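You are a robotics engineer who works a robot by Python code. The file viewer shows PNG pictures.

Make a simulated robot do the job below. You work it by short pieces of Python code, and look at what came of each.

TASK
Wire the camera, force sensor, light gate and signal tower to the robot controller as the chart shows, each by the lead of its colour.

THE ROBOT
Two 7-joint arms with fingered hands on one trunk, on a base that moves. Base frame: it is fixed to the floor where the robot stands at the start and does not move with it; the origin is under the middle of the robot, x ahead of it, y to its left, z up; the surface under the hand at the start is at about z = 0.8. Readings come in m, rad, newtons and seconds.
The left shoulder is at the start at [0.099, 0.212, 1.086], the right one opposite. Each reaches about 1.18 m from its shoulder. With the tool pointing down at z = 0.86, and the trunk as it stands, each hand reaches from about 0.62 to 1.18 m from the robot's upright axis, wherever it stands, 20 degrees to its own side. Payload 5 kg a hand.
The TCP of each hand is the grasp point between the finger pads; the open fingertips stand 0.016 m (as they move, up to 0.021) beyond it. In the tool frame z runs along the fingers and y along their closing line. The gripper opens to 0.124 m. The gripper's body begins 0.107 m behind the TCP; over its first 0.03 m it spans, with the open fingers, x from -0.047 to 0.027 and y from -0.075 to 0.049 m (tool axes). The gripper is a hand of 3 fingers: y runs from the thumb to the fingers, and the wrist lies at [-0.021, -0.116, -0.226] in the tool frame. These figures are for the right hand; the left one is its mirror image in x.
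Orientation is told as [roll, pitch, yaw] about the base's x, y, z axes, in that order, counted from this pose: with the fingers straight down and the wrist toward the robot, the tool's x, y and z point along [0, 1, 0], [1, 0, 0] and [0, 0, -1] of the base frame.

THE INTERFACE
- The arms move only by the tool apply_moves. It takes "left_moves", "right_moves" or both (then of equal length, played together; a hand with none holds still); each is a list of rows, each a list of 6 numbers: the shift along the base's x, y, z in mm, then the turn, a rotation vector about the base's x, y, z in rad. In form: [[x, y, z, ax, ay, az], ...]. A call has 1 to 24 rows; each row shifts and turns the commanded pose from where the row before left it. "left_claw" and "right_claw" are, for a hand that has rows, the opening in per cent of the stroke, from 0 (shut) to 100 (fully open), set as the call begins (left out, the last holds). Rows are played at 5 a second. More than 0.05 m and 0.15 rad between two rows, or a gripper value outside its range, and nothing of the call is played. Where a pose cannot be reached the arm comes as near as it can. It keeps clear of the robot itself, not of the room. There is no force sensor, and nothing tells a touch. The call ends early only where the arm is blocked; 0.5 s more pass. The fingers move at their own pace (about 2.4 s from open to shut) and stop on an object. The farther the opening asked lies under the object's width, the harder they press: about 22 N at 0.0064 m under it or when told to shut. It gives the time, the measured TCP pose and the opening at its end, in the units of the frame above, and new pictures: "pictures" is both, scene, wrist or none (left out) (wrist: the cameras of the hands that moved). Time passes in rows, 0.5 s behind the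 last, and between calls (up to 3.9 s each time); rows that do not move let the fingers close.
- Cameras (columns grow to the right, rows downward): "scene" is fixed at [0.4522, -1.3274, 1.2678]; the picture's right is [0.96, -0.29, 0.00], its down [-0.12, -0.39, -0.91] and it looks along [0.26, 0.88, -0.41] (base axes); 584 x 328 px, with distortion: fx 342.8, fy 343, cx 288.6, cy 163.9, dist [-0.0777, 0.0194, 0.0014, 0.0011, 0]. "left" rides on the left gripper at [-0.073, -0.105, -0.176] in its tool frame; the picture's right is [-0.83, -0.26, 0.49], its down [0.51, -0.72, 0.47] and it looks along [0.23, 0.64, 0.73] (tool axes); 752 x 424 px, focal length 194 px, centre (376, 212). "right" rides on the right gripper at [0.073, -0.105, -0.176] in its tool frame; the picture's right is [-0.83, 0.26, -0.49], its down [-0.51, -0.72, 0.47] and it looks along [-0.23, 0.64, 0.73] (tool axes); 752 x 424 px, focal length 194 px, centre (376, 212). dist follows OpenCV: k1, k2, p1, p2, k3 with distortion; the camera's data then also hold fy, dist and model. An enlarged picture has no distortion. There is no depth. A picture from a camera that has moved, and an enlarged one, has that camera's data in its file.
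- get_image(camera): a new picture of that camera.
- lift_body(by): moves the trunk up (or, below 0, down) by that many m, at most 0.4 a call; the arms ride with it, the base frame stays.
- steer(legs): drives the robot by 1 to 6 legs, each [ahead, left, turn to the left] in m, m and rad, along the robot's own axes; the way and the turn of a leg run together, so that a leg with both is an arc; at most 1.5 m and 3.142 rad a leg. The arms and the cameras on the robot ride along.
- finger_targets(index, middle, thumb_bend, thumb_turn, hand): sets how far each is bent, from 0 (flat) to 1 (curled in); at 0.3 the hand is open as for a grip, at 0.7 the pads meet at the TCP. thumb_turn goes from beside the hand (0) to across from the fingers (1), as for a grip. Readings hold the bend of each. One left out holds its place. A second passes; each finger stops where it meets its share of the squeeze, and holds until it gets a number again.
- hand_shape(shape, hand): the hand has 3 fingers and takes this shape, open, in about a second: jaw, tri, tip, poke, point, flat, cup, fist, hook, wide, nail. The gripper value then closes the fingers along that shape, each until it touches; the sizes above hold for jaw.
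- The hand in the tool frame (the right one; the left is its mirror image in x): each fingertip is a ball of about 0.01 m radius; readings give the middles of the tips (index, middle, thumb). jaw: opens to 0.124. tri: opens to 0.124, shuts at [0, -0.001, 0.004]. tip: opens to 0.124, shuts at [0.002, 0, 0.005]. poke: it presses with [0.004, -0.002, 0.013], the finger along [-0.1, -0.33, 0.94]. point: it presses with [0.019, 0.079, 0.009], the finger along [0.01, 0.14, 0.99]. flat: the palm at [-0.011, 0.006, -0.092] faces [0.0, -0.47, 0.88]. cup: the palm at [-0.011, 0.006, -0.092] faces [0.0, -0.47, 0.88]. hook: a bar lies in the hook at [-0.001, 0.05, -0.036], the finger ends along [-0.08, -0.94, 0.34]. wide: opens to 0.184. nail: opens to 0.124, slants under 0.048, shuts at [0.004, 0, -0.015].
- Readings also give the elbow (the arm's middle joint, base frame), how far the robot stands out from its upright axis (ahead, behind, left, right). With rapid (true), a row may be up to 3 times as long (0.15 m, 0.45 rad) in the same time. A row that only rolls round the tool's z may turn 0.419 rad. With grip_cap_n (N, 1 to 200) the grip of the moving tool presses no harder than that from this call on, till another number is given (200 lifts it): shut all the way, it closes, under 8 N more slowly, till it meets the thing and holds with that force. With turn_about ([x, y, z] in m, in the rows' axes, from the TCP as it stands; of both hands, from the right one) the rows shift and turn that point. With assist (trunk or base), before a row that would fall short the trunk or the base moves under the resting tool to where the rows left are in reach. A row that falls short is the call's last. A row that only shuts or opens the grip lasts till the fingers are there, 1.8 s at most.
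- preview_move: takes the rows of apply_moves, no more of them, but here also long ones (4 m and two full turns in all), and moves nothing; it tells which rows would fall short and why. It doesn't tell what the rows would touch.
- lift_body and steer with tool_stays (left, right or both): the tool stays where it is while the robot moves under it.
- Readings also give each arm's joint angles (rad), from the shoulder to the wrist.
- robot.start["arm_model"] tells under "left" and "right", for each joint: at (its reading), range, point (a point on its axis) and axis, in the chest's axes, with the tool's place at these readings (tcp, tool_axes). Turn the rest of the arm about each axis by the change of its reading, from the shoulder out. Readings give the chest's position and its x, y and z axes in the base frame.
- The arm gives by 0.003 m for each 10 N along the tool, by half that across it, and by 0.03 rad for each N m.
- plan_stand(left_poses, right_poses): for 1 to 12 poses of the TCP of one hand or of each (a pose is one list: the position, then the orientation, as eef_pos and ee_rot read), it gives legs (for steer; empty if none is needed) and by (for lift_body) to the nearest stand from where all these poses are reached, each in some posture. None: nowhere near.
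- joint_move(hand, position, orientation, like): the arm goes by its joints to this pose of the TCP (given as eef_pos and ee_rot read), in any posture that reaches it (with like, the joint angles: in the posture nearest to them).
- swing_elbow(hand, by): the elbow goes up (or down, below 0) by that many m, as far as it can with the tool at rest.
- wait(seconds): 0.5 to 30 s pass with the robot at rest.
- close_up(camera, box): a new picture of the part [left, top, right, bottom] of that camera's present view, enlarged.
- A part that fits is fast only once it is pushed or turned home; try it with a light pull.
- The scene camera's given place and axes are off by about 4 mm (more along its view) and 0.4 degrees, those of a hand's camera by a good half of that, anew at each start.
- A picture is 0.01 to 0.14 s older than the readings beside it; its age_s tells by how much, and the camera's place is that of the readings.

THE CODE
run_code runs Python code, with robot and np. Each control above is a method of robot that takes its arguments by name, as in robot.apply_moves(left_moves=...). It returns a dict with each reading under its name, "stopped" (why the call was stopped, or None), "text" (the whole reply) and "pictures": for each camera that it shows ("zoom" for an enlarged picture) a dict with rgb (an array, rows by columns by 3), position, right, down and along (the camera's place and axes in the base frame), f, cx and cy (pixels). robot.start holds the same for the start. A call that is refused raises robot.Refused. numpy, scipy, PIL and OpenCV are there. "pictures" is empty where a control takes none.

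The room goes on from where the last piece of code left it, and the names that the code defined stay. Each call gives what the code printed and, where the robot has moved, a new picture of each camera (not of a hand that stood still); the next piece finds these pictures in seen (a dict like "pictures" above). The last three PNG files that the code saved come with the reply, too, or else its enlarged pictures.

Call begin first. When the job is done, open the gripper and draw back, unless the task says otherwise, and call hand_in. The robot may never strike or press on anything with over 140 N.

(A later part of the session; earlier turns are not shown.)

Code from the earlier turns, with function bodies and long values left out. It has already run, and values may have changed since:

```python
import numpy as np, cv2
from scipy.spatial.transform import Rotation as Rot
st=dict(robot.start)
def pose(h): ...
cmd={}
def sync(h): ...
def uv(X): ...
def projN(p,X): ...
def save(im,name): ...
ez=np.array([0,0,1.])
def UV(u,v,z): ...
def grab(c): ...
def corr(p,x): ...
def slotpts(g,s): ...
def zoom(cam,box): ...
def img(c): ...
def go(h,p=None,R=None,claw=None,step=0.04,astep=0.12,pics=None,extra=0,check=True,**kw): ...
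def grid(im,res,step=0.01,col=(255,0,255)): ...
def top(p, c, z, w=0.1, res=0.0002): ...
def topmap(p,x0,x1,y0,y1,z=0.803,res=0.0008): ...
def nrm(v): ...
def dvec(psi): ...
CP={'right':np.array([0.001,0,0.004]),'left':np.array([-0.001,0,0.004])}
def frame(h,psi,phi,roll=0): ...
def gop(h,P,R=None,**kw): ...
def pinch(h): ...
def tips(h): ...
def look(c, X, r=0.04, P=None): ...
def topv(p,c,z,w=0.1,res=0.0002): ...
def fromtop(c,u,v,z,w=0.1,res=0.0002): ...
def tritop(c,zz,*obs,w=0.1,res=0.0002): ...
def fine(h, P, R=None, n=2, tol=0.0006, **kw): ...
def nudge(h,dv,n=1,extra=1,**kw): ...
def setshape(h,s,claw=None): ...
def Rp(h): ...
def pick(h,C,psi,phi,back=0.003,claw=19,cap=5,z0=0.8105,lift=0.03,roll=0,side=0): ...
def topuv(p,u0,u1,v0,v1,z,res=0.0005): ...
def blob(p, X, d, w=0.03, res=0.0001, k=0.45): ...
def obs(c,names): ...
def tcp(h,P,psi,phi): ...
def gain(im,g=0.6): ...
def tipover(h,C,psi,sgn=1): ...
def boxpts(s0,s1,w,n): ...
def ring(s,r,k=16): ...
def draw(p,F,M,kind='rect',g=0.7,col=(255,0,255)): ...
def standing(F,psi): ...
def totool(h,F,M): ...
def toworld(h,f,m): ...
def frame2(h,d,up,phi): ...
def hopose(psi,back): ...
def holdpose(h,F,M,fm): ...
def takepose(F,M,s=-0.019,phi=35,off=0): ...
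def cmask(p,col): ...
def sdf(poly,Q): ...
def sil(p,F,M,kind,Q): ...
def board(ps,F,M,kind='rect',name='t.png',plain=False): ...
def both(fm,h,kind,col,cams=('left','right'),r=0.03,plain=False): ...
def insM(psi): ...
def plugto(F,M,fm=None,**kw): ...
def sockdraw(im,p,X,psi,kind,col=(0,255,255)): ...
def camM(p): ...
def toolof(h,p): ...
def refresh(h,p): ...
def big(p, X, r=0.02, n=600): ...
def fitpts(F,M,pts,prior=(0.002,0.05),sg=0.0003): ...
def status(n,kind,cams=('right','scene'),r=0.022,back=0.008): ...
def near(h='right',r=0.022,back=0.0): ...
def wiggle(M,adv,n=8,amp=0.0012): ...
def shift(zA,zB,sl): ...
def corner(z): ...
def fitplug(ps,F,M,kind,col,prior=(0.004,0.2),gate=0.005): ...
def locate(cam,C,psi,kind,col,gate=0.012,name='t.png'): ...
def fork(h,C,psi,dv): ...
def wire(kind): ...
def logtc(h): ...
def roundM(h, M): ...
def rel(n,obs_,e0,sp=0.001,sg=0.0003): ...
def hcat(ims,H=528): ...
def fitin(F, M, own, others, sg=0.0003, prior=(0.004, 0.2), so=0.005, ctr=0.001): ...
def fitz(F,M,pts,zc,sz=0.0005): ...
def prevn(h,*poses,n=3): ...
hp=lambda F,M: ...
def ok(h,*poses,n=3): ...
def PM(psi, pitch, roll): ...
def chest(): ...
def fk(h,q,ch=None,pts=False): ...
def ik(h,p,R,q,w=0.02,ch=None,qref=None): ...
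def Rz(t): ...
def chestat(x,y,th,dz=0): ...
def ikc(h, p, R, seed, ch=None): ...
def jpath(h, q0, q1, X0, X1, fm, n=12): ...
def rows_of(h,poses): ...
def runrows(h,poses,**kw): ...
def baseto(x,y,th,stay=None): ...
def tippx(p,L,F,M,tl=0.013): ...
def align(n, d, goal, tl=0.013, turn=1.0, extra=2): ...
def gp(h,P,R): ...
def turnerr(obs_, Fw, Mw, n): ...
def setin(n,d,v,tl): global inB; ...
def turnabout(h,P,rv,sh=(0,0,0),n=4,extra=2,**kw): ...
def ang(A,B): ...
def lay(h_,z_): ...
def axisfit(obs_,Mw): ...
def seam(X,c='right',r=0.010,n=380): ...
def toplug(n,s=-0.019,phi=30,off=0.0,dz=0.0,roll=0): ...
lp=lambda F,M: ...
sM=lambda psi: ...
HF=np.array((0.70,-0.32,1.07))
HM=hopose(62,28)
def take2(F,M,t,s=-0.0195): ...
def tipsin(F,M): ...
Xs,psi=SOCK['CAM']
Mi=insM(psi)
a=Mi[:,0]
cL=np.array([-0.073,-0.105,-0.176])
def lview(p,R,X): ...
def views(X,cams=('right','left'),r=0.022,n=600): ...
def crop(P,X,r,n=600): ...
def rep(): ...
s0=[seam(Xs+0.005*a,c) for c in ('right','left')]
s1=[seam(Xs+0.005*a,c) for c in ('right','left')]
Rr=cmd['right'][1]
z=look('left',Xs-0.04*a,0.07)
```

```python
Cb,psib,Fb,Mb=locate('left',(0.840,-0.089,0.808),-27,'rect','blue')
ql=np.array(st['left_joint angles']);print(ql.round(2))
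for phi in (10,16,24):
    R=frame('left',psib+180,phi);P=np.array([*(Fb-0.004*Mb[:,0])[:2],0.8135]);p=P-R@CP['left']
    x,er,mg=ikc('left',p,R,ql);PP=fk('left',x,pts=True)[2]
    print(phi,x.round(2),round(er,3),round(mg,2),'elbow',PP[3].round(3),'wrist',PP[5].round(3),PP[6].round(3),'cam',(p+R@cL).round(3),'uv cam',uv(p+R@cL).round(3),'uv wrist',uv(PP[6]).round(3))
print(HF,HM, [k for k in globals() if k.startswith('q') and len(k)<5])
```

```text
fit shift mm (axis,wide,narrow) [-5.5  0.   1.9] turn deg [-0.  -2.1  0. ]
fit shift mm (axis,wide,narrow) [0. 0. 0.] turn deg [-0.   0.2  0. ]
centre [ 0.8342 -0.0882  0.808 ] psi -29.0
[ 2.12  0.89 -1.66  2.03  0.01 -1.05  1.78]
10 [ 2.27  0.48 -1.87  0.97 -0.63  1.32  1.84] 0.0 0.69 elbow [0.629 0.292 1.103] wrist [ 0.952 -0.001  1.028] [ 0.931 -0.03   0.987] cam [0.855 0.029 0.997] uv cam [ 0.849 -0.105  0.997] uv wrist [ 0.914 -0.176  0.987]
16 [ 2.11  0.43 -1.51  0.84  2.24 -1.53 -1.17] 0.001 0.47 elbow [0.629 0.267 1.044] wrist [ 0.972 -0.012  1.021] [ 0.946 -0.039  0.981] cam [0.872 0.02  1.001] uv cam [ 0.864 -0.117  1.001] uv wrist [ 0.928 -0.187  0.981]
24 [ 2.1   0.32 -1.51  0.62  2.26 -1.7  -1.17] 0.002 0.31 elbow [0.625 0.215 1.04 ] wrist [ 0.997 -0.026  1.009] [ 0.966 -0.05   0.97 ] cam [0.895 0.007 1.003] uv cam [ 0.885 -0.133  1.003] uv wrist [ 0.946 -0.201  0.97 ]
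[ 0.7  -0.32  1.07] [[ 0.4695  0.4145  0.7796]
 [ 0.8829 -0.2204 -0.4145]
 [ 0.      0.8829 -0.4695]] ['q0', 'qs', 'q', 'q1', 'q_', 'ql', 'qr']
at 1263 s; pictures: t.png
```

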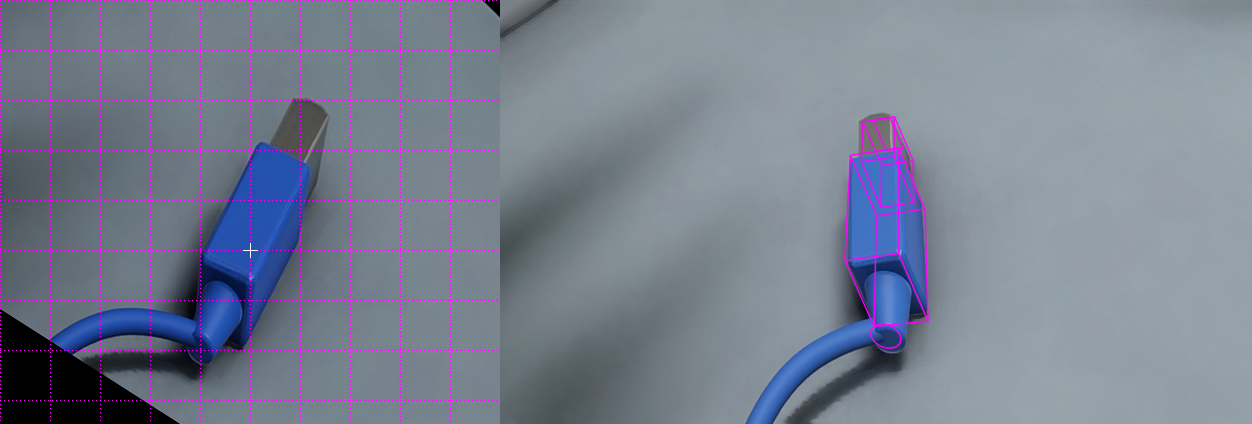

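```python
sync('right');pw=takepose(HF+np.array([-0.03,-0.2,0.05]),HM,off=0.05);print(pw[0])
w0=(cmd['right'][0]+np.array([-0.06,-0.06,0.08]),cmd['right'][1])
print(ok('right',w0,pw))
go('right',*w0);go('right',*pw,claw=23);print(np.round(st['right_joint angles'],2),st['right_elbow'])
sync('left');p0,Ra=cmd['left']
Rk=frame('left',psib+180,16);Pk=np.array([*(Fb-0.004*Mb[:,0])[:2],0.8135]);pk=Pk-Rk@CP['left']
wa=(np.array([0.78,-0.04,0.99]),Ra);wb=(np.array([0.78,-0.05,0.97]),frame('left',-150,12,20));wc=(np.array([0.80,-0.07,0.93]),Rk)
print(ok('left',wa,wb,wc,(pk+(0,0,0.05),Rk),(pk,Rk)))
qq=ql
for w in (wa,wb,wc,(pk,Rk)):
    qq,er,mg=ikc('left',*w,qq);PP=fk('left',qq,pts=True)[2];print(qq.round(2),round(er,3),round(mg,2),PP[3].round(3),PP[5].round(3))
```

```text
[ 0.6106 -0.5458  1.1369]
(True, 'every row is in reach')
  track err mm [-4.5  0.2  0. ] deg [-0.1  0.  -0. ]
  track err mm [-2.9  2.3  1.3] deg [-0.1 -0.  -0. ]
[ 1.78  1.46 -1.09  2.   -0.79 -0.3   2.65] [-0.0826, -0.601, 1.0663]
(True, 'every row is in reach')
[ 2.21  1.01 -1.63  2.26  0.13 -1.15  1.72] 0.0 0.26 [0.55  0.531 1.086] [0.575 0.089 1.067]
[ 2.03  1.04 -1.27  1.9   1.51 -0.67  0.28] 0.0 0.62 [0.541 0.542 1.047] [0.733 0.149 1.121]
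[ 2.22  0.57 -1.48  1.11  2.28 -1.55 -0.98] 0.001 0.46 [0.625 0.332 1.094] [0.928 0.011 1.134]
[ 2.11  0.43 -1.52  0.84  2.24 -1.53 -1.18] 0.001 0.47 [0.628 0.267 1.044] [ 0.972 -0.012  1.021]
at 1268 s; pictures: scene, right
```

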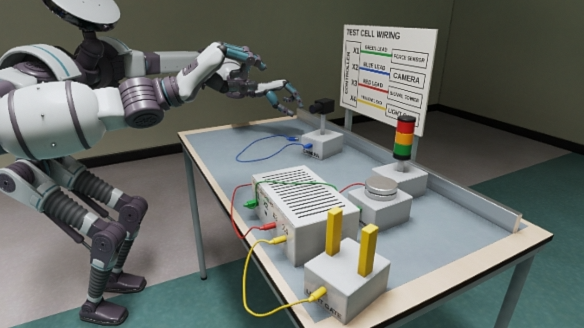

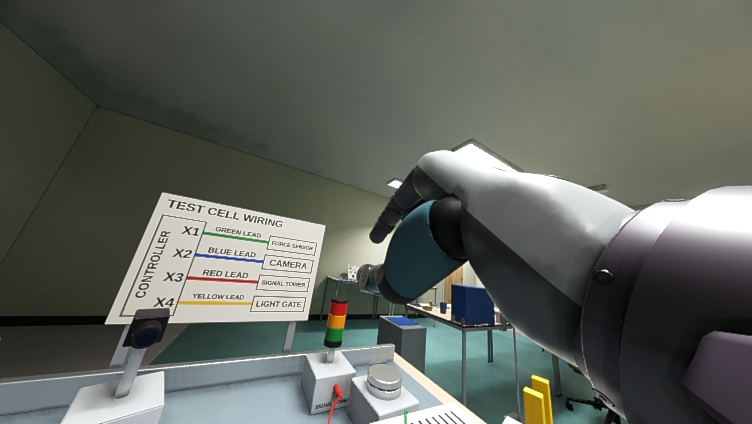

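```python
go('left',*wa);go('left',*wb);print(np.round(st['left_joint angles'],2))
go('left',*wc,claw=15);print(np.round(st['left_joint angles'],2),st['left_elbow'])
r=go('left',pk+(0,0,0.06),Rk,step=0.02,pics='both',extra=1);print(np.round(st['left_joint angles'],2),st['left_elbow'])
```

```text
[ 2.57  1.02 -1.97  1.89  1.75 -0.36  0.23]
[ 2.3   0.56 -1.66  1.09  2.42 -1.5  -1.05] [0.6207, 0.3306, 1.1274]
  track err mm [ 1.5 -0.2  2.9] deg [ 0.2  0.  -0.2]
[ 2.22  0.43 -1.64  0.84  2.37 -1.55 -1.16] [0.631, 0.2646, 1.0953]
at 1276 s; pictures: scene, left
```

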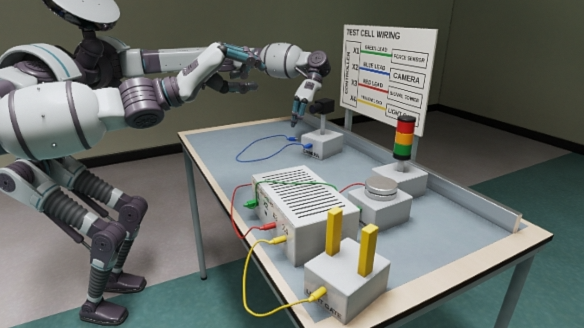

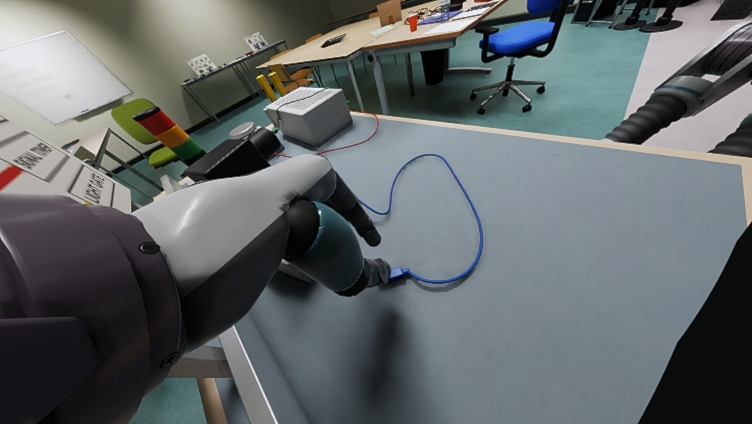

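```python
C2,psi2,F2,M2=locate('left',Cb,psib,'rect','blue',gate=0.005)
print(pinch('left'),tips('left')[[0,2]])
```

```text
fit shift mm (axis,wide,narrow) [-0.5 -0.  -2.1] turn deg [-0.  -1.8  0. ]
fit shift mm (axis,wide,narrow) [-0. -0. -0.] turn deg [-0. -0.  0.]
centre [ 0.8348 -0.0861  0.808 ] psi -30.8
[ 0.8431 -0.0925  0.8764] [[ 0.8342 -0.1093  0.8767]
 [ 0.8525 -0.0755  0.875 ]]
at 1276 s; pictures: t.png
```

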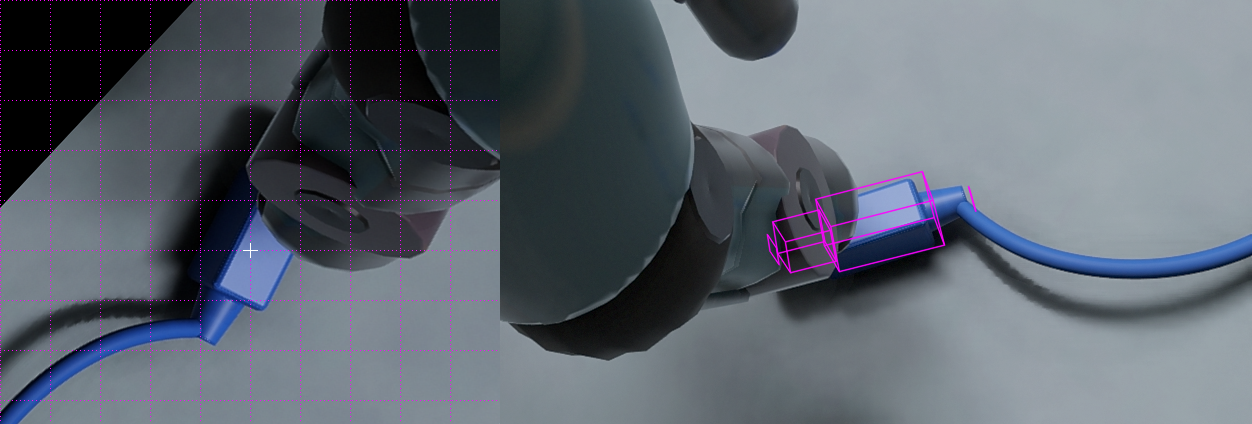

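```python
psib=-30.0;Cb=np.array([0.8353,-0.0870,0.808]);Fb,Mb=standing(Cb+0.0125*dvec(psib),psib)
pick('left',Fb-0.004*Mb[:,0],psib+180,16,back=0,claw=15,cap=8,z0=0.8135,lift=0)
inA=totool('left',Fb,Mb)
F2,M2,ps=both(inA,'left','rect','blue',('left','scene'))
print((tips('left')[[0,2]]-F2)@M2*1000)
```

```text
track err mm [-3.   0.7 -1. ] deg [-0.   0.1 -0.1]
left pinch [ 0.8426 -0.0914  0.828 ] err mm [-0.  -0.1  0.5]
[ 0.844  -0.0919  0.8174] [0.8177 0.816 ]
0 [ 0.8418 -0.0913  0.8158] [0.8161 0.8144]
1 [ 0.8428 -0.0917  0.8151] [0.8154 0.8137]
2 [ 0.8428 -0.0915  0.8149] [0.8152 0.8135]
shut [ 0.8429 -0.0906  0.8138] 0.0075 [-0.0034, 0.0134, 0.005] [-0.0003, -0.0152, 0.0047]
fit shift mm (axis,wide,narrow) [-0.9  0.7 -0.9] turn deg [-0.3 -1.9  3.8]
[[ -3.8003   4.9373  13.5195]
 [ -4.2978   3.0935 -15.1861]]
at 1283 s; pictures: scene, left, t.png
```

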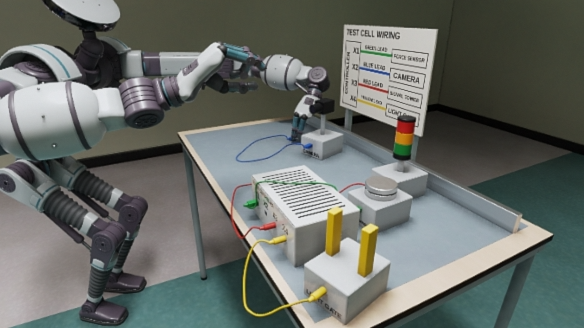

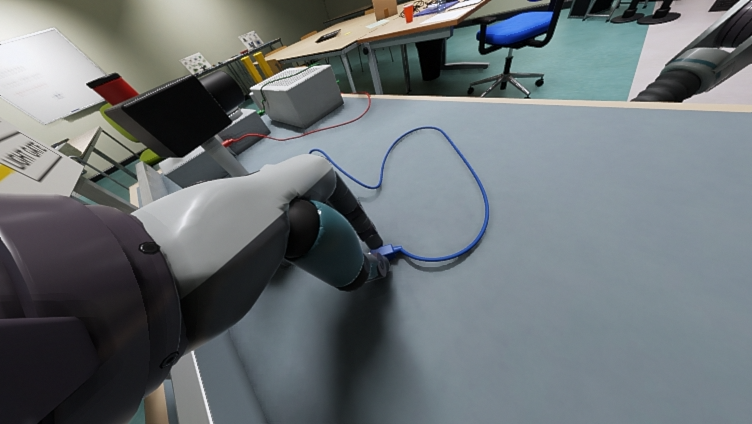

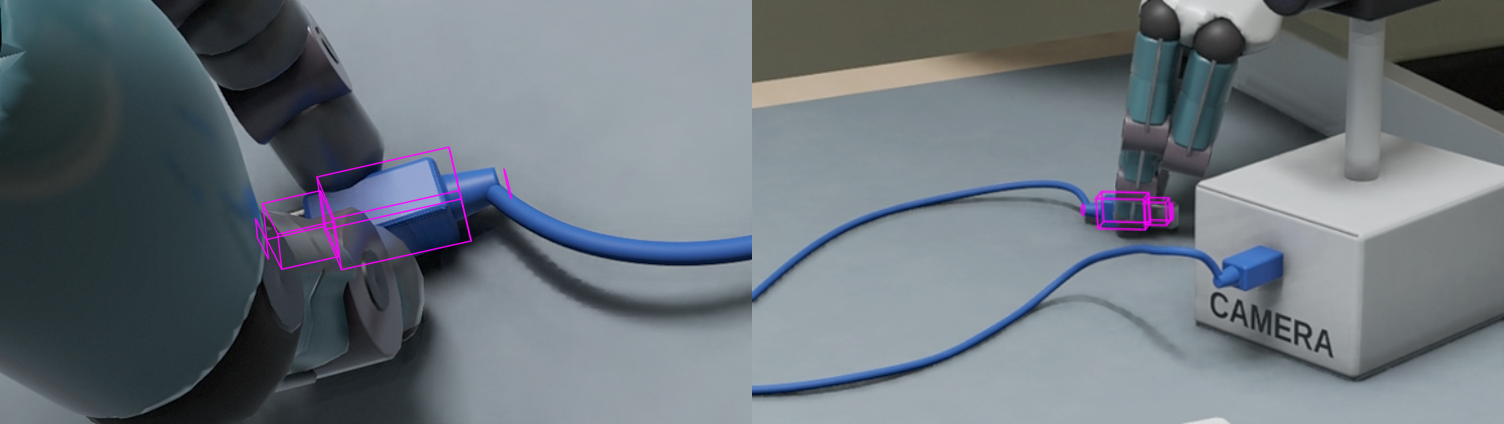

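```python
inA=totool('left',Fb+0.0015*Mb[:,0]-0.0007*Mb[:,2],Mb)
sync('left');nudge('left',(0,0,0.032),n=4);print(st['left_gripper_width'],st['left_fingertips'])
Fw,Mw=toworld('left',*inA)
W=[lp((0.80,-0.09,0.93),sM(-30)),lp((0.74,-0.15,1.02),sM(10)),lp((0.70,-0.25,1.07),hopose(45,14)),lp(HF,HM)]
print(ok('left',*W))
qq=np.array(st['left_joint angles'])
for w in W:
    qq,er,mg=ikc('left',*w,qq);PP=fk('left',qq,pts=True)[2];print(qq.round(2),round(er,3),round(mg,2),PP[3].round(3),PP[5].round(3),(w[0]+w[1]@cL).round(3))
r=go('left',*W[0],step=0.025,pics='both');print(st['left_gripper_width'],st['left_fingertips'])
```

```text
0.006 [[-0.0034, 0.0134, 0.005], [0.0128, -0.0041, -0.0669], [-0.0003, -0.0152, 0.0047]]
(True, 'every row is in reach')
[ 2.23  0.53 -1.48  1.08  2.28 -1.55 -0.98] 0.001 0.45 [0.626 0.315 1.101] [ 0.926 -0.009  1.144] [0.826 0.025 1.123]
[ 2.27  0.68 -1.35  1.55  1.91 -1.14 -0.  ] 0.0 0.7 [0.613 0.385 1.119] [ 0.784 -0.007  1.234] [ 0.686 -0.045  1.213]
[ 2.37  0.42 -1.33  1.51  1.54 -1.41  0.88] 0.0 0.6 [0.622 0.267 1.168] [ 0.694 -0.147  1.31 ] [ 0.631 -0.23   1.285]
[ 2.48  0.2  -1.5   1.18  1.71 -1.51  1.1 ] 0.001 0.48 [0.598 0.163 1.219] [ 0.717 -0.251  1.322] [ 0.676 -0.347  1.293]
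0.006 [[-0.0034, 0.0134, 0.005], [0.0128, -0.0041, -0.0669], [-0.0003, -0.0152, 0.0047]]
at 1286 s; pictures: scene, left
```

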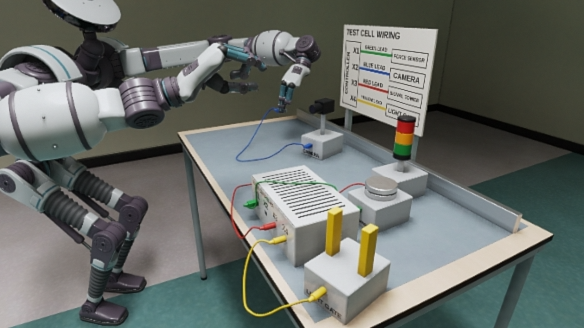

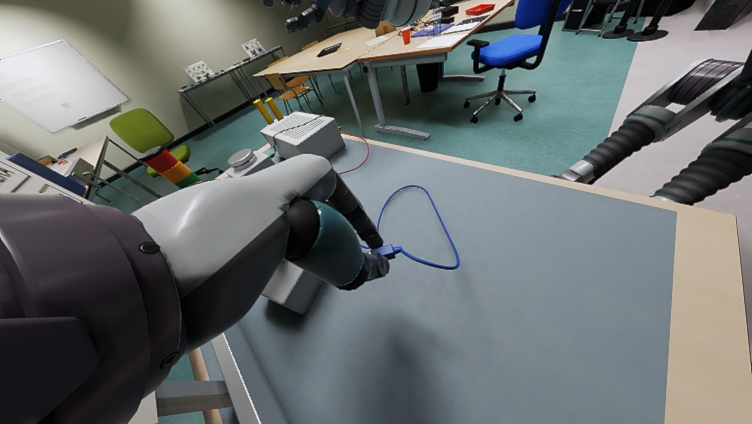

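```python
for w in W[1:]: r=go('left',*w,step=0.03,astep=0.1)
r=nudge('left',(0,0,0),extra=1,pictures='both');print(np.round(st['left_joint angles'],2),st['left_gripper_width'])
F2,M2,ps=both(inA,'left','rect','blue',('left','right','scene'))
print((tips('left')[[0,2]]-F2)@M2*1000,F2)
```

```text
track err mm [ 0.9 -1.3 -2.8] deg [ 0.1 -0.1 -0.3]
[ 2.64  0.18 -1.79  1.18  1.96 -1.33  1.04] 0.005
fit shift mm (axis,wide,narrow) [-1.  -3.   0.8] turn deg [-1.1  3.4  5.5]
[[ -5.6135   7.7905  13.7989]
 [ -4.3342   8.2319 -15.6748]] [ 0.6991 -0.322   1.0681]
at 1294 s; pictures: scene, left, t.png
```

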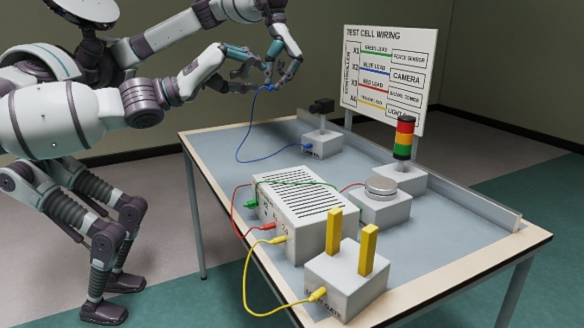

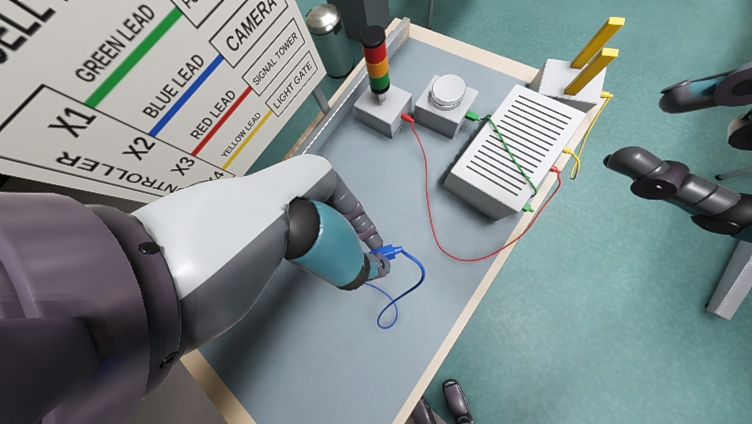

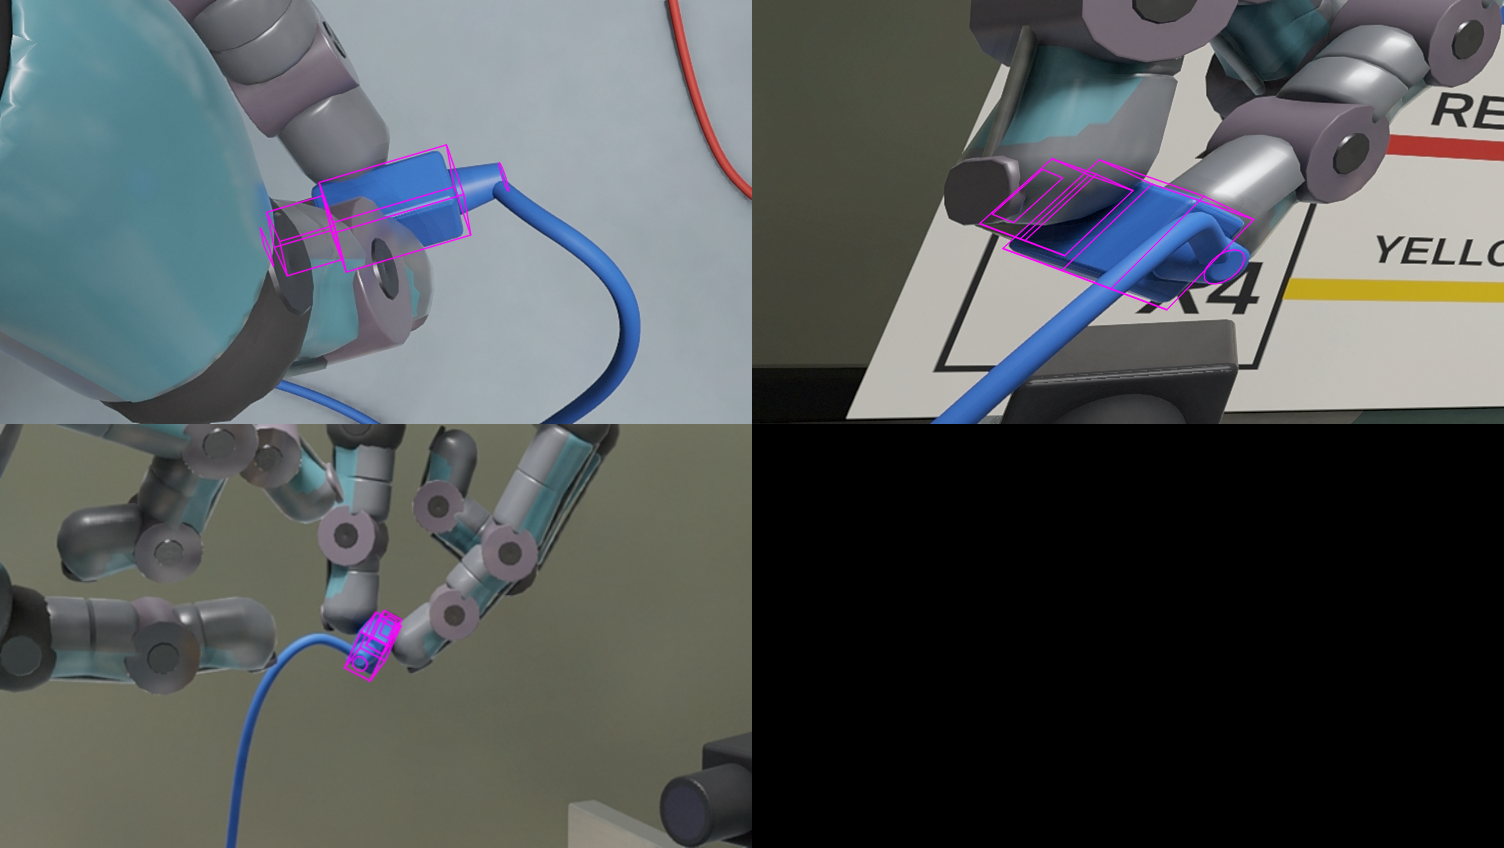

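```python
inA=totool('left',F2,M2)
sync('left');go('left',*lp(HF,HM),step=0.01,extra=1,check=False)
F,M=toworld('left',*inA)
sync('right');print(ok('right',takepose(F,M,off=0.085),take2(F,M,0.06),take2(F,M,0.0)))
go('right',*takepose(F+np.array([-0.02,-0.06,0.02]),M,off=0.085),step=0.03)
go('right',*take2(F,M,0.075),step=0.02,extra=1)
print(np.round(st['right_joint angles'],2))
F3,M3,ps=both(inA,'left','rect','blue',('left','right','scene'),r=0.05)
print(tipsin(F3,M3)*1000)
```

```text
(True, 'every row is in reach')
[ 1.82  1.22 -1.2   2.35 -0.37 -0.81  2.05]
fit shift mm (axis,wide,narrow) [3.4 2.2 0.9] turn deg [-3.6 -4.2 -3.8]
[[-39.7539  25.4909 -71.4319]
 [-35.0389 -23.6265 -73.7548]]
at 1298 s; pictures: scene, right, left, t.png
```

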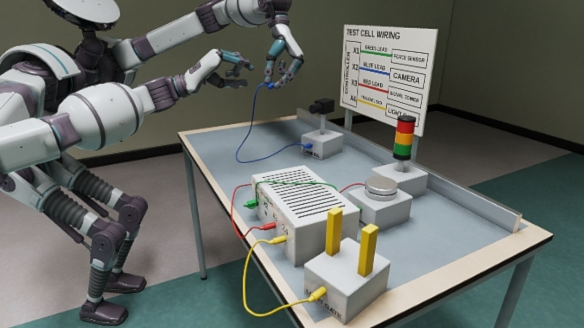

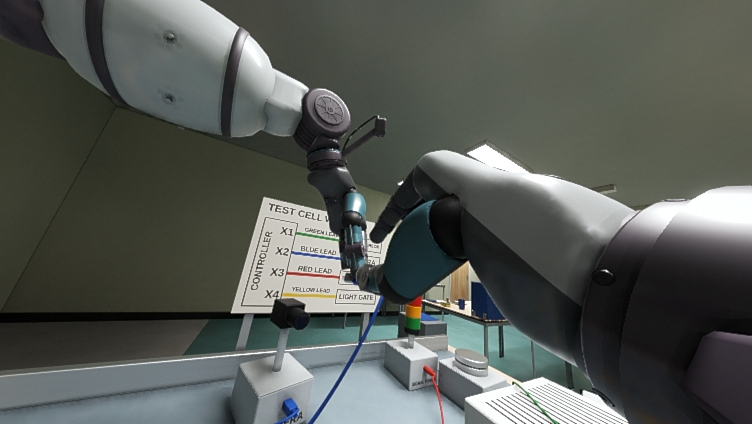

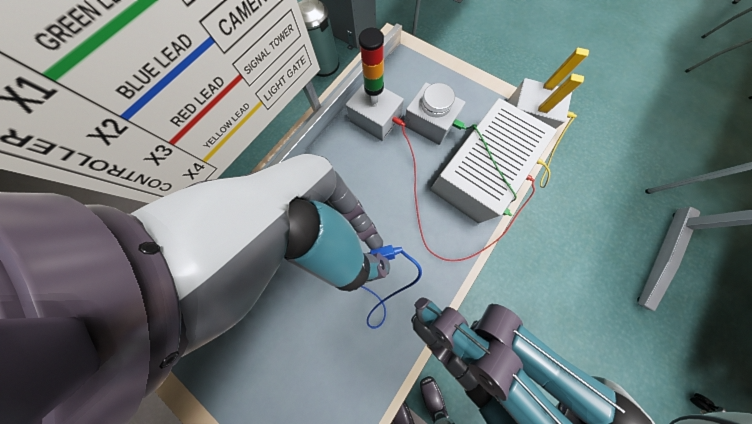

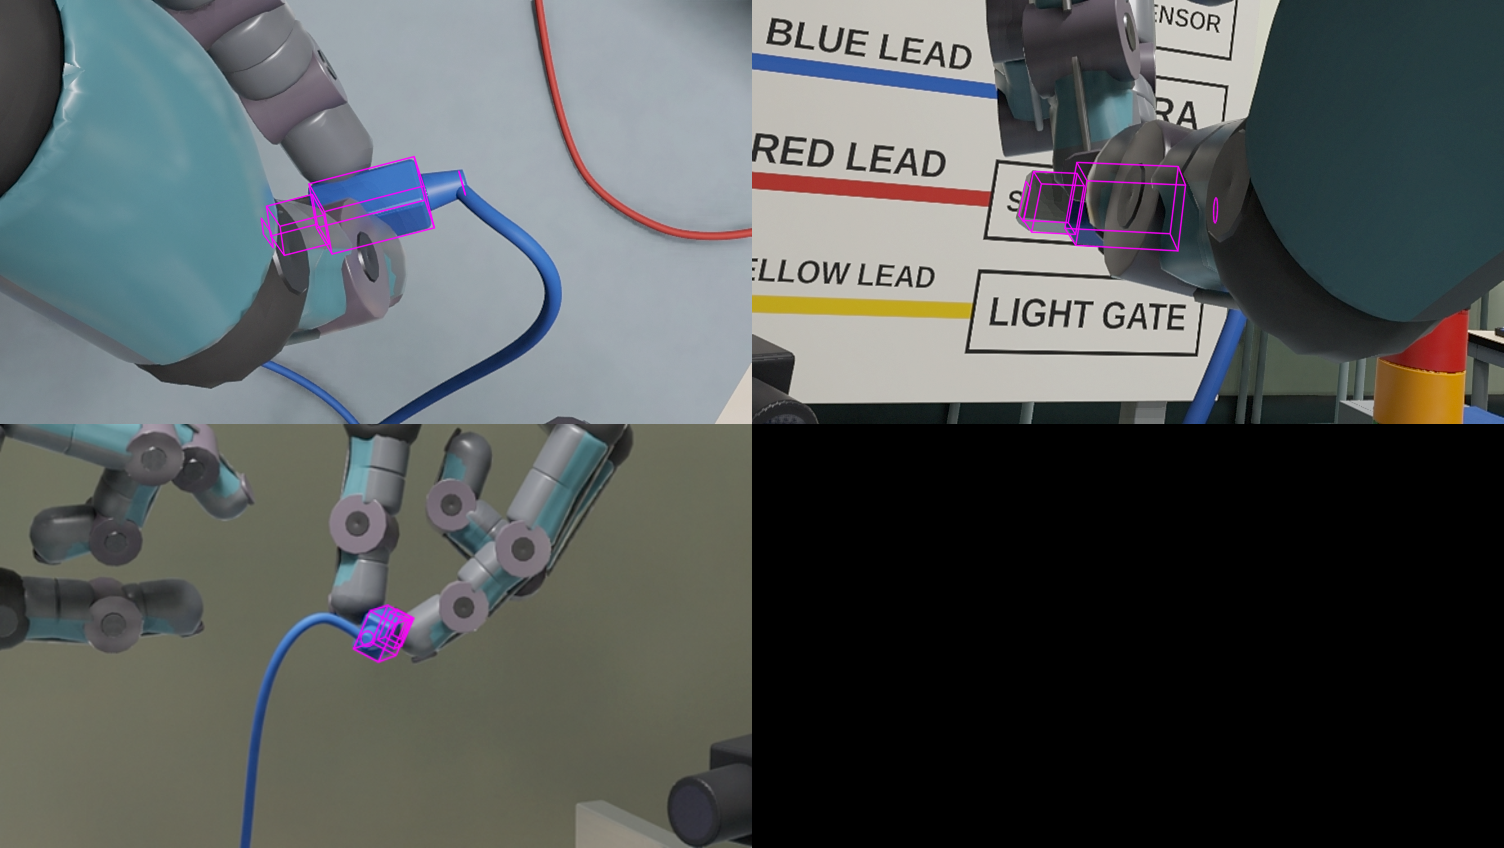

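```python
Fa,Ma=toworld('left',*inA)
Fm=0.6*F3+0.4*Fa;Mm=Ma@Rot.from_rotvec(0.6*Rot.from_matrix(Ma.T@M3).as_rotvec()).as_matrix()
inA=totool('left',Fm,Mm);F,M=Fm,Mm
p,R=take2(F,M,0.055);go('right',p+0.006*M[:,0],R,step=0.01)
p,R=take2(F,M,0.025);go('right',p,R,step=0.01,extra=1)
F3,M3,ps=both(inA,'left','rect','blue',('left','right','scene'),r=0.04)
print(tipsin(F,M)*1000,tipsin(F3,M3)*1000)
```

```text
fit shift mm (axis,wide,narrow) [-0.4  0.9 -2. ] turn deg [-7.1 -1.2  1.8]
[[-24.3184  24.3933 -25.1077]
 [-22.6494 -24.9675 -24.1754]] [[-25.9635  27.6038 -21.6572]
 [-25.8807 -21.5275 -26.78  ]]
at 1301 s; pictures: scene, right, t.png
```

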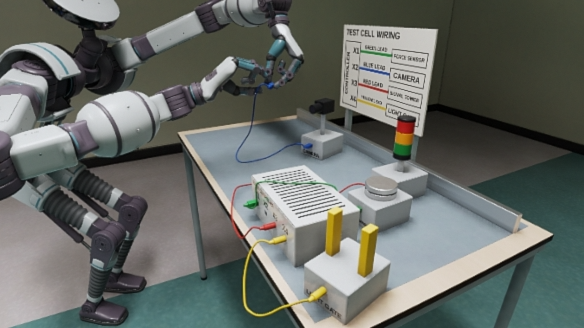

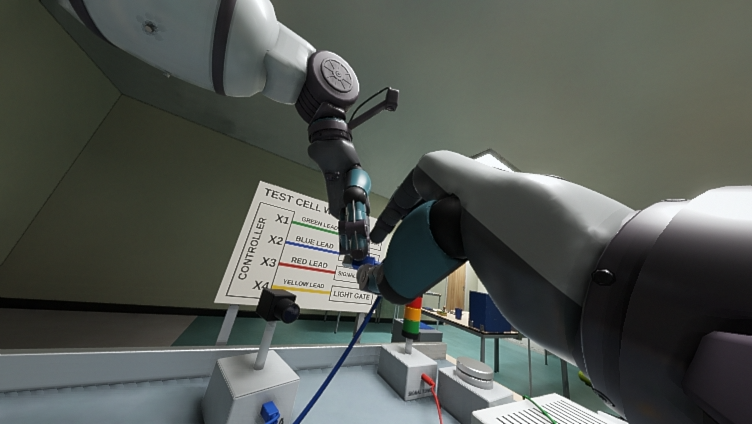

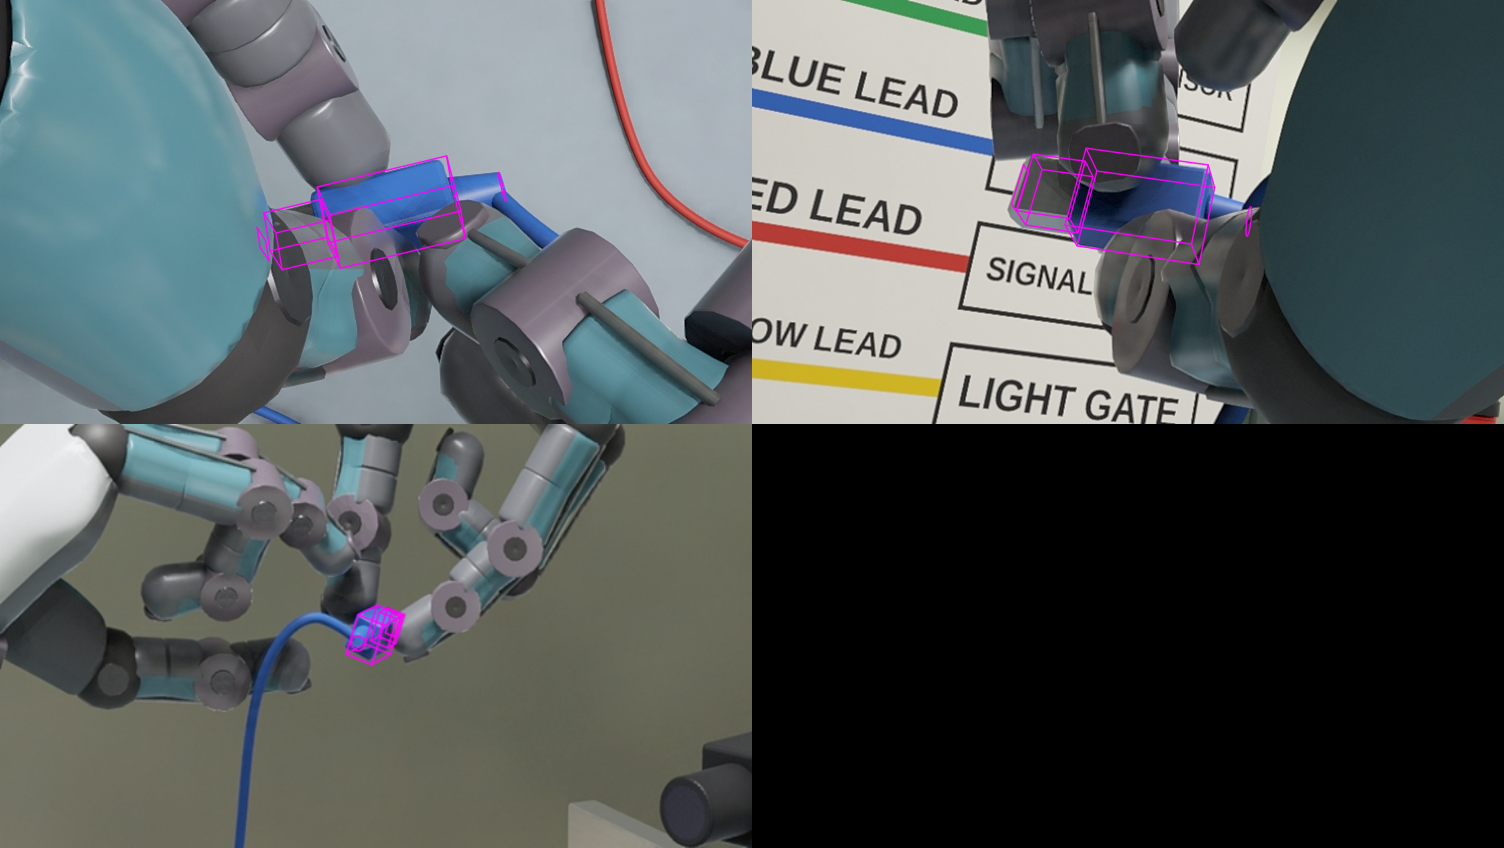

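```python
goal=np.array([-0.018,0.0,0.001])
for i in range(3):
    e=goal-tipsin(F,M).mean(0)
    if i and np.linalg.norm(e)<0.0009: break
    if i: sync('right')
    nudge('right',M@e,n=3 if i==0 else 1,extra=1);print(tipsin(F,M)*1000)
ps=[look(c,F-0.015*M[:,0],0.035) for c in ('left','right','scene')]
bp=[big(p,F-0.015*M[:,0],0.035,528) for p in ps]
save(np.vstack([np.hstack([draw(p,F,M,'rect') for p in bp]),np.hstack([gain(p['rgb'],0.7) for p in bp])]),'t.png')
```

```text
[[-18.8551  26.5128   0.8337]
 [-17.1861 -22.848    1.7661]]
[[-17.3396  23.8311  -0.5234]
 [-15.6706 -25.5297   0.4089]]
[[-19.1427  25.0584   0.5551]
 [-17.4858 -24.3      1.6255]]
at 1304 s; pictures: scene, right, t.png
```

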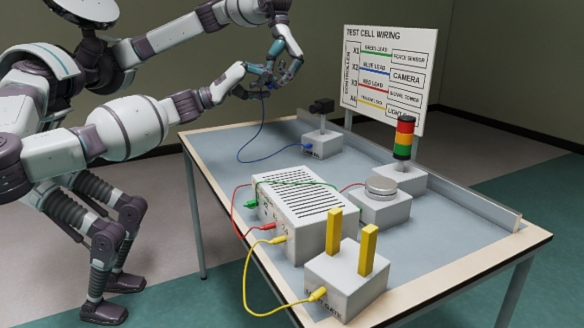

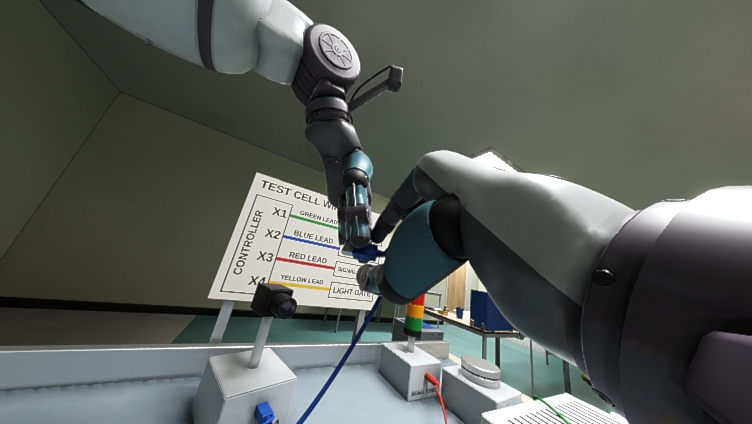

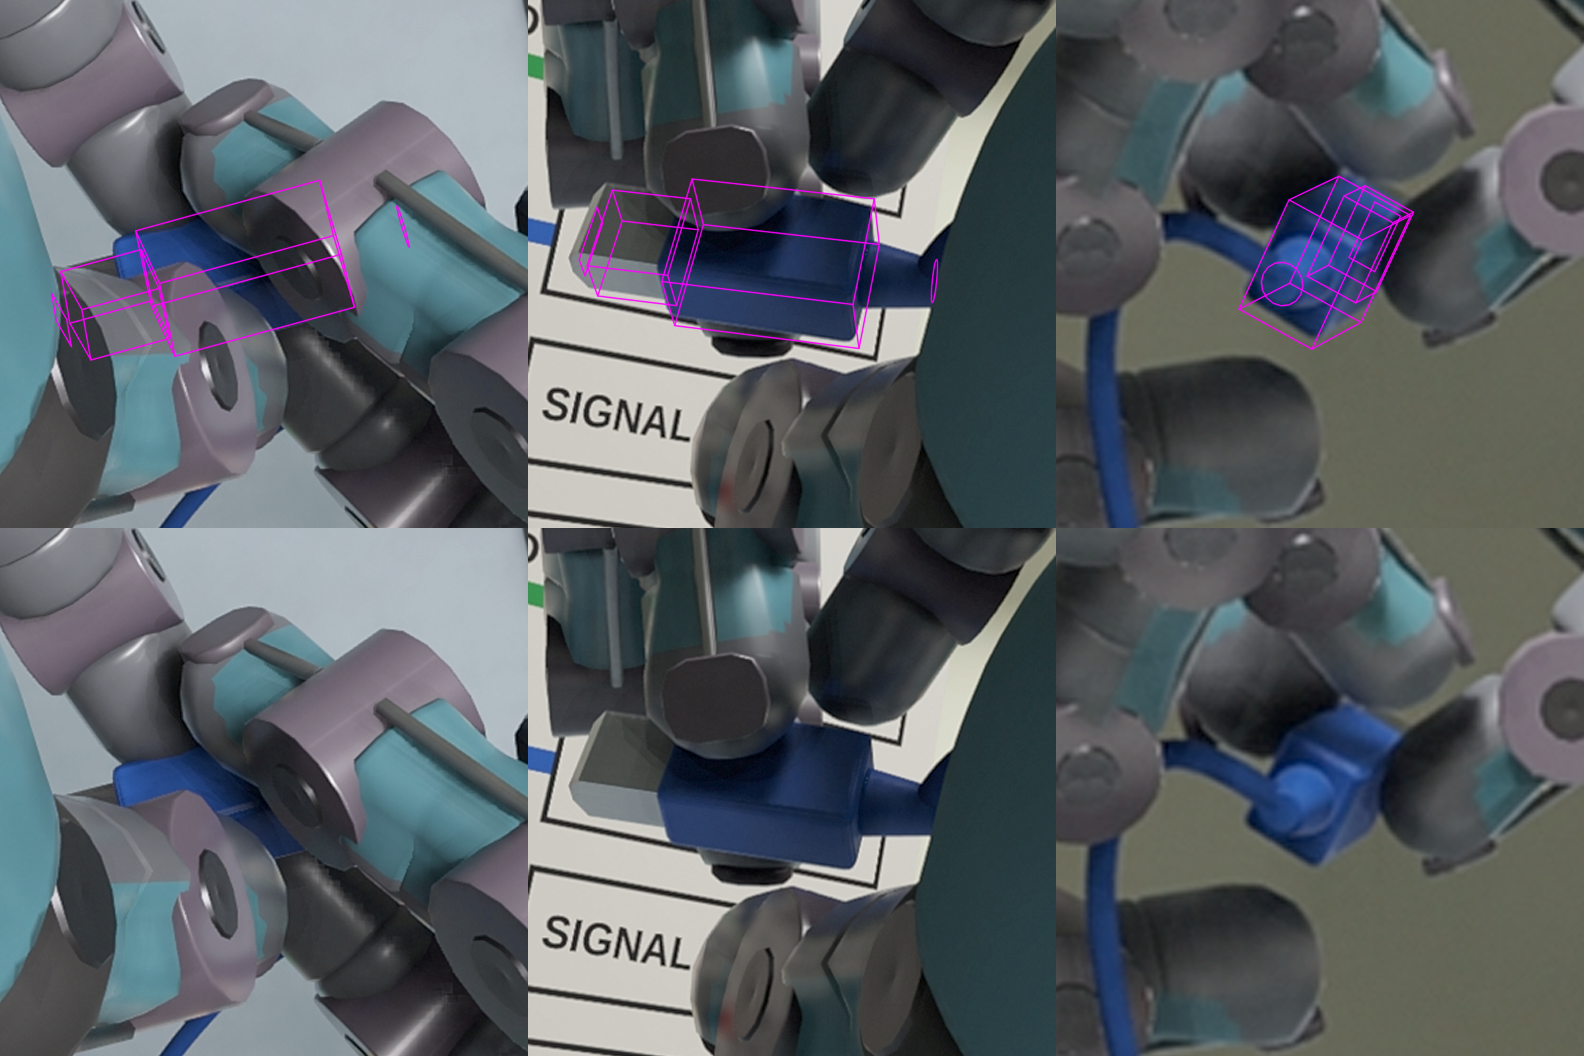

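```python
nudge('right',0.0008*M[:,0]+0.001*M[:,1],extra=0)
nudge('right',(0,0,0),extra=7,right_claw=0,grip_cap_n=8)
T=tipsin(F,M)*1000;print(T,np.linalg.norm(T[0]-T[1]),st['right_gripper_width'],st['right_fingertips'])
ps=[look(c,F-0.015*M[:,0],0.035) for c in ('left','right','scene')]
bp=[big(p,F-0.015*M[:,0],0.035,528) for p in ps]
save(np.vstack([np.hstack([draw(p,F,M,'rect') for p in bp]),np.hstack([gain(p['rgb'],0.7) for p in bp])]),'t.png')
```

```text
[[-16.8508  14.6769   0.7923]
 [-17.6086 -16.4287   2.0118]] 31.13872187486179 0.0101 [[0.0031, 0.014, 0.0047], [-0.0114, -0.0029, -0.0712], [-0.0004, -0.0169, 0.0031]]
at 1311 s; pictures: scene, right, t.png
```

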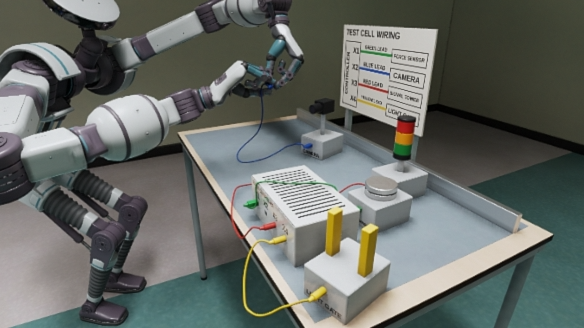

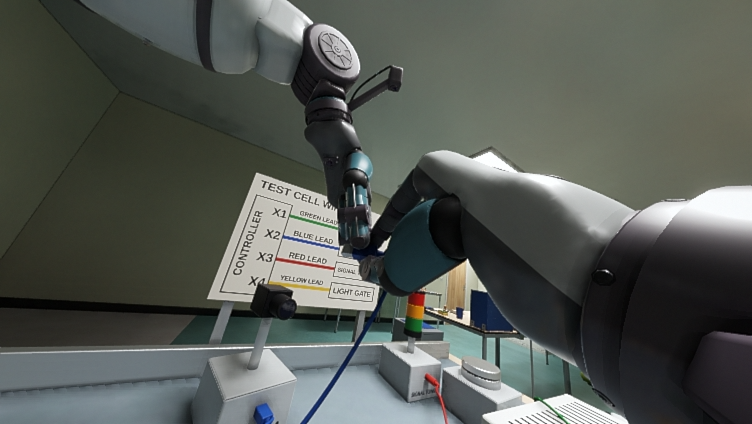

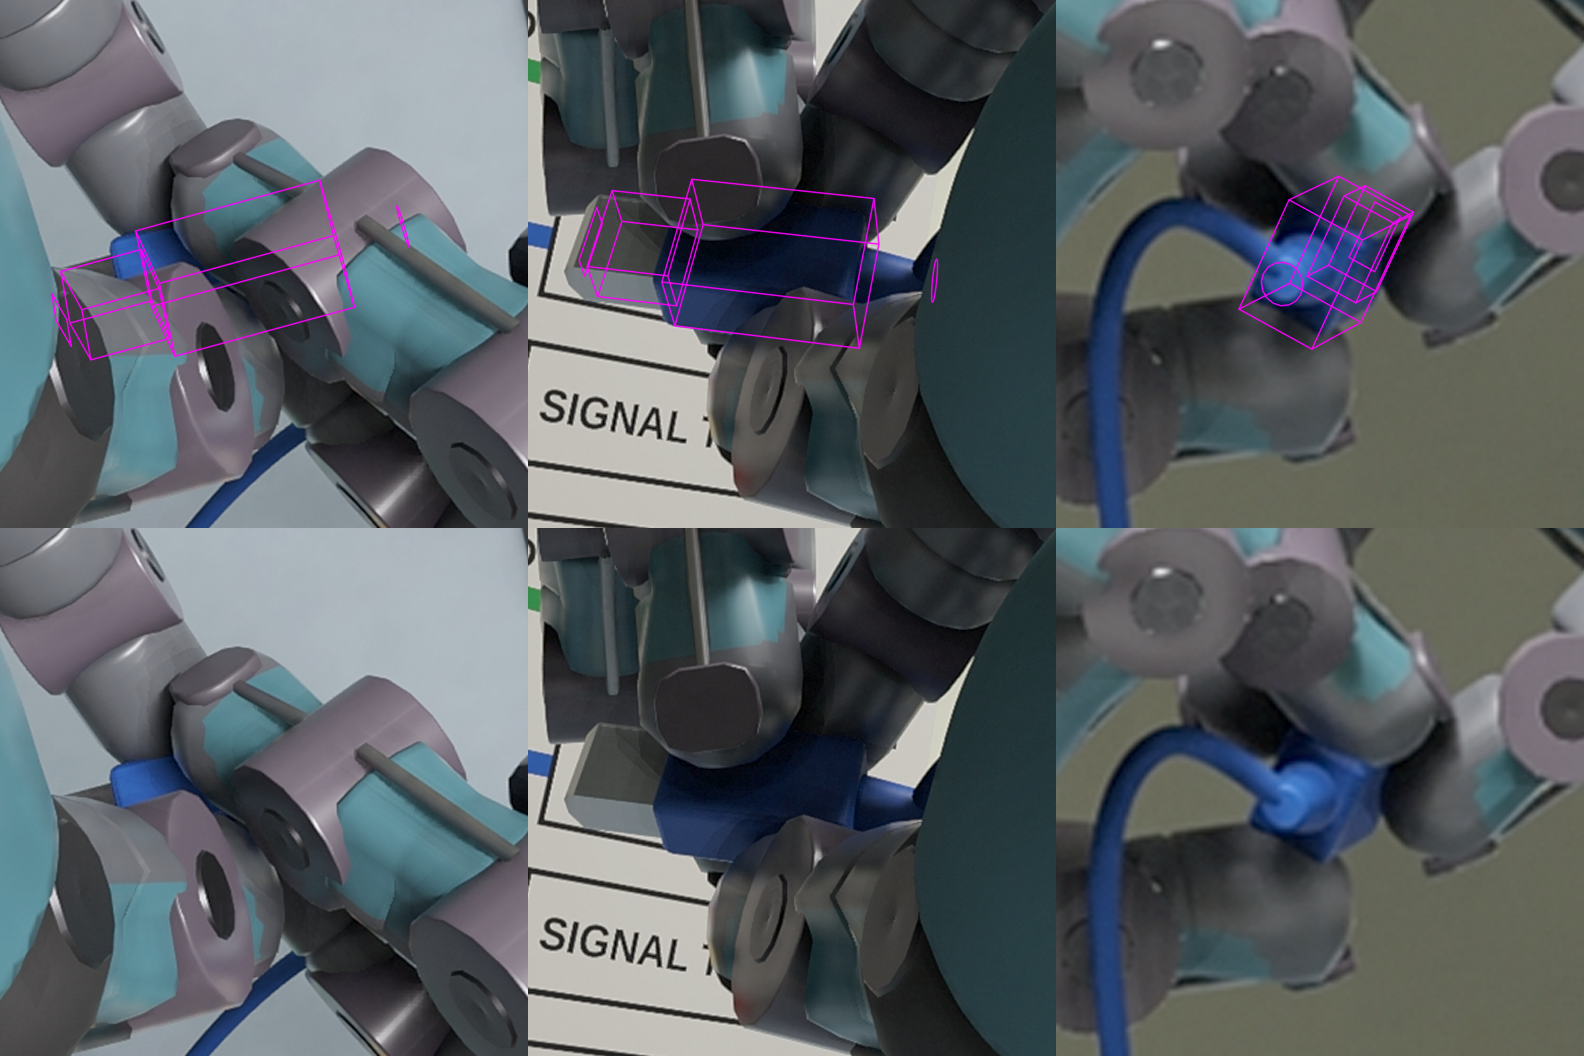

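```python
inB=totool('right',F+0.002*M[:,0],M)
nudge('left',(0,0,0),extra=4,left_claw=20,grip_cap_n=8)
Rl=cmd['left'][1]
nudge('left',-0.05*Rl[:,2]+0.015*M[:,0],n=4)
nudge('right',(0,0,0),extra=2,right_claw=0,grip_cap_n=11)
print(st['right_gripper_width'],st['right_fingertips'])
F2,M2,ps=both(inB,'right','rect','blue',('right','left','scene'))
print(tipsin(F2,M2)*1000)
```

```text
0.0105 [[0.0033, 0.0134, 0.0051], [-0.0123, -0.0023, -0.0714], [-0.0005, -0.0169, 0.0033]]
fit shift mm (axis,wide,narrow) [-0.3 -1.9  0.8] turn deg [-0.7  0.5 -3.4]
[[-19.0095  15.6125   0.3826]
 [-18.3774 -14.9602   1.2065]]
at 1315 s; pictures: scene, left, t.png
```

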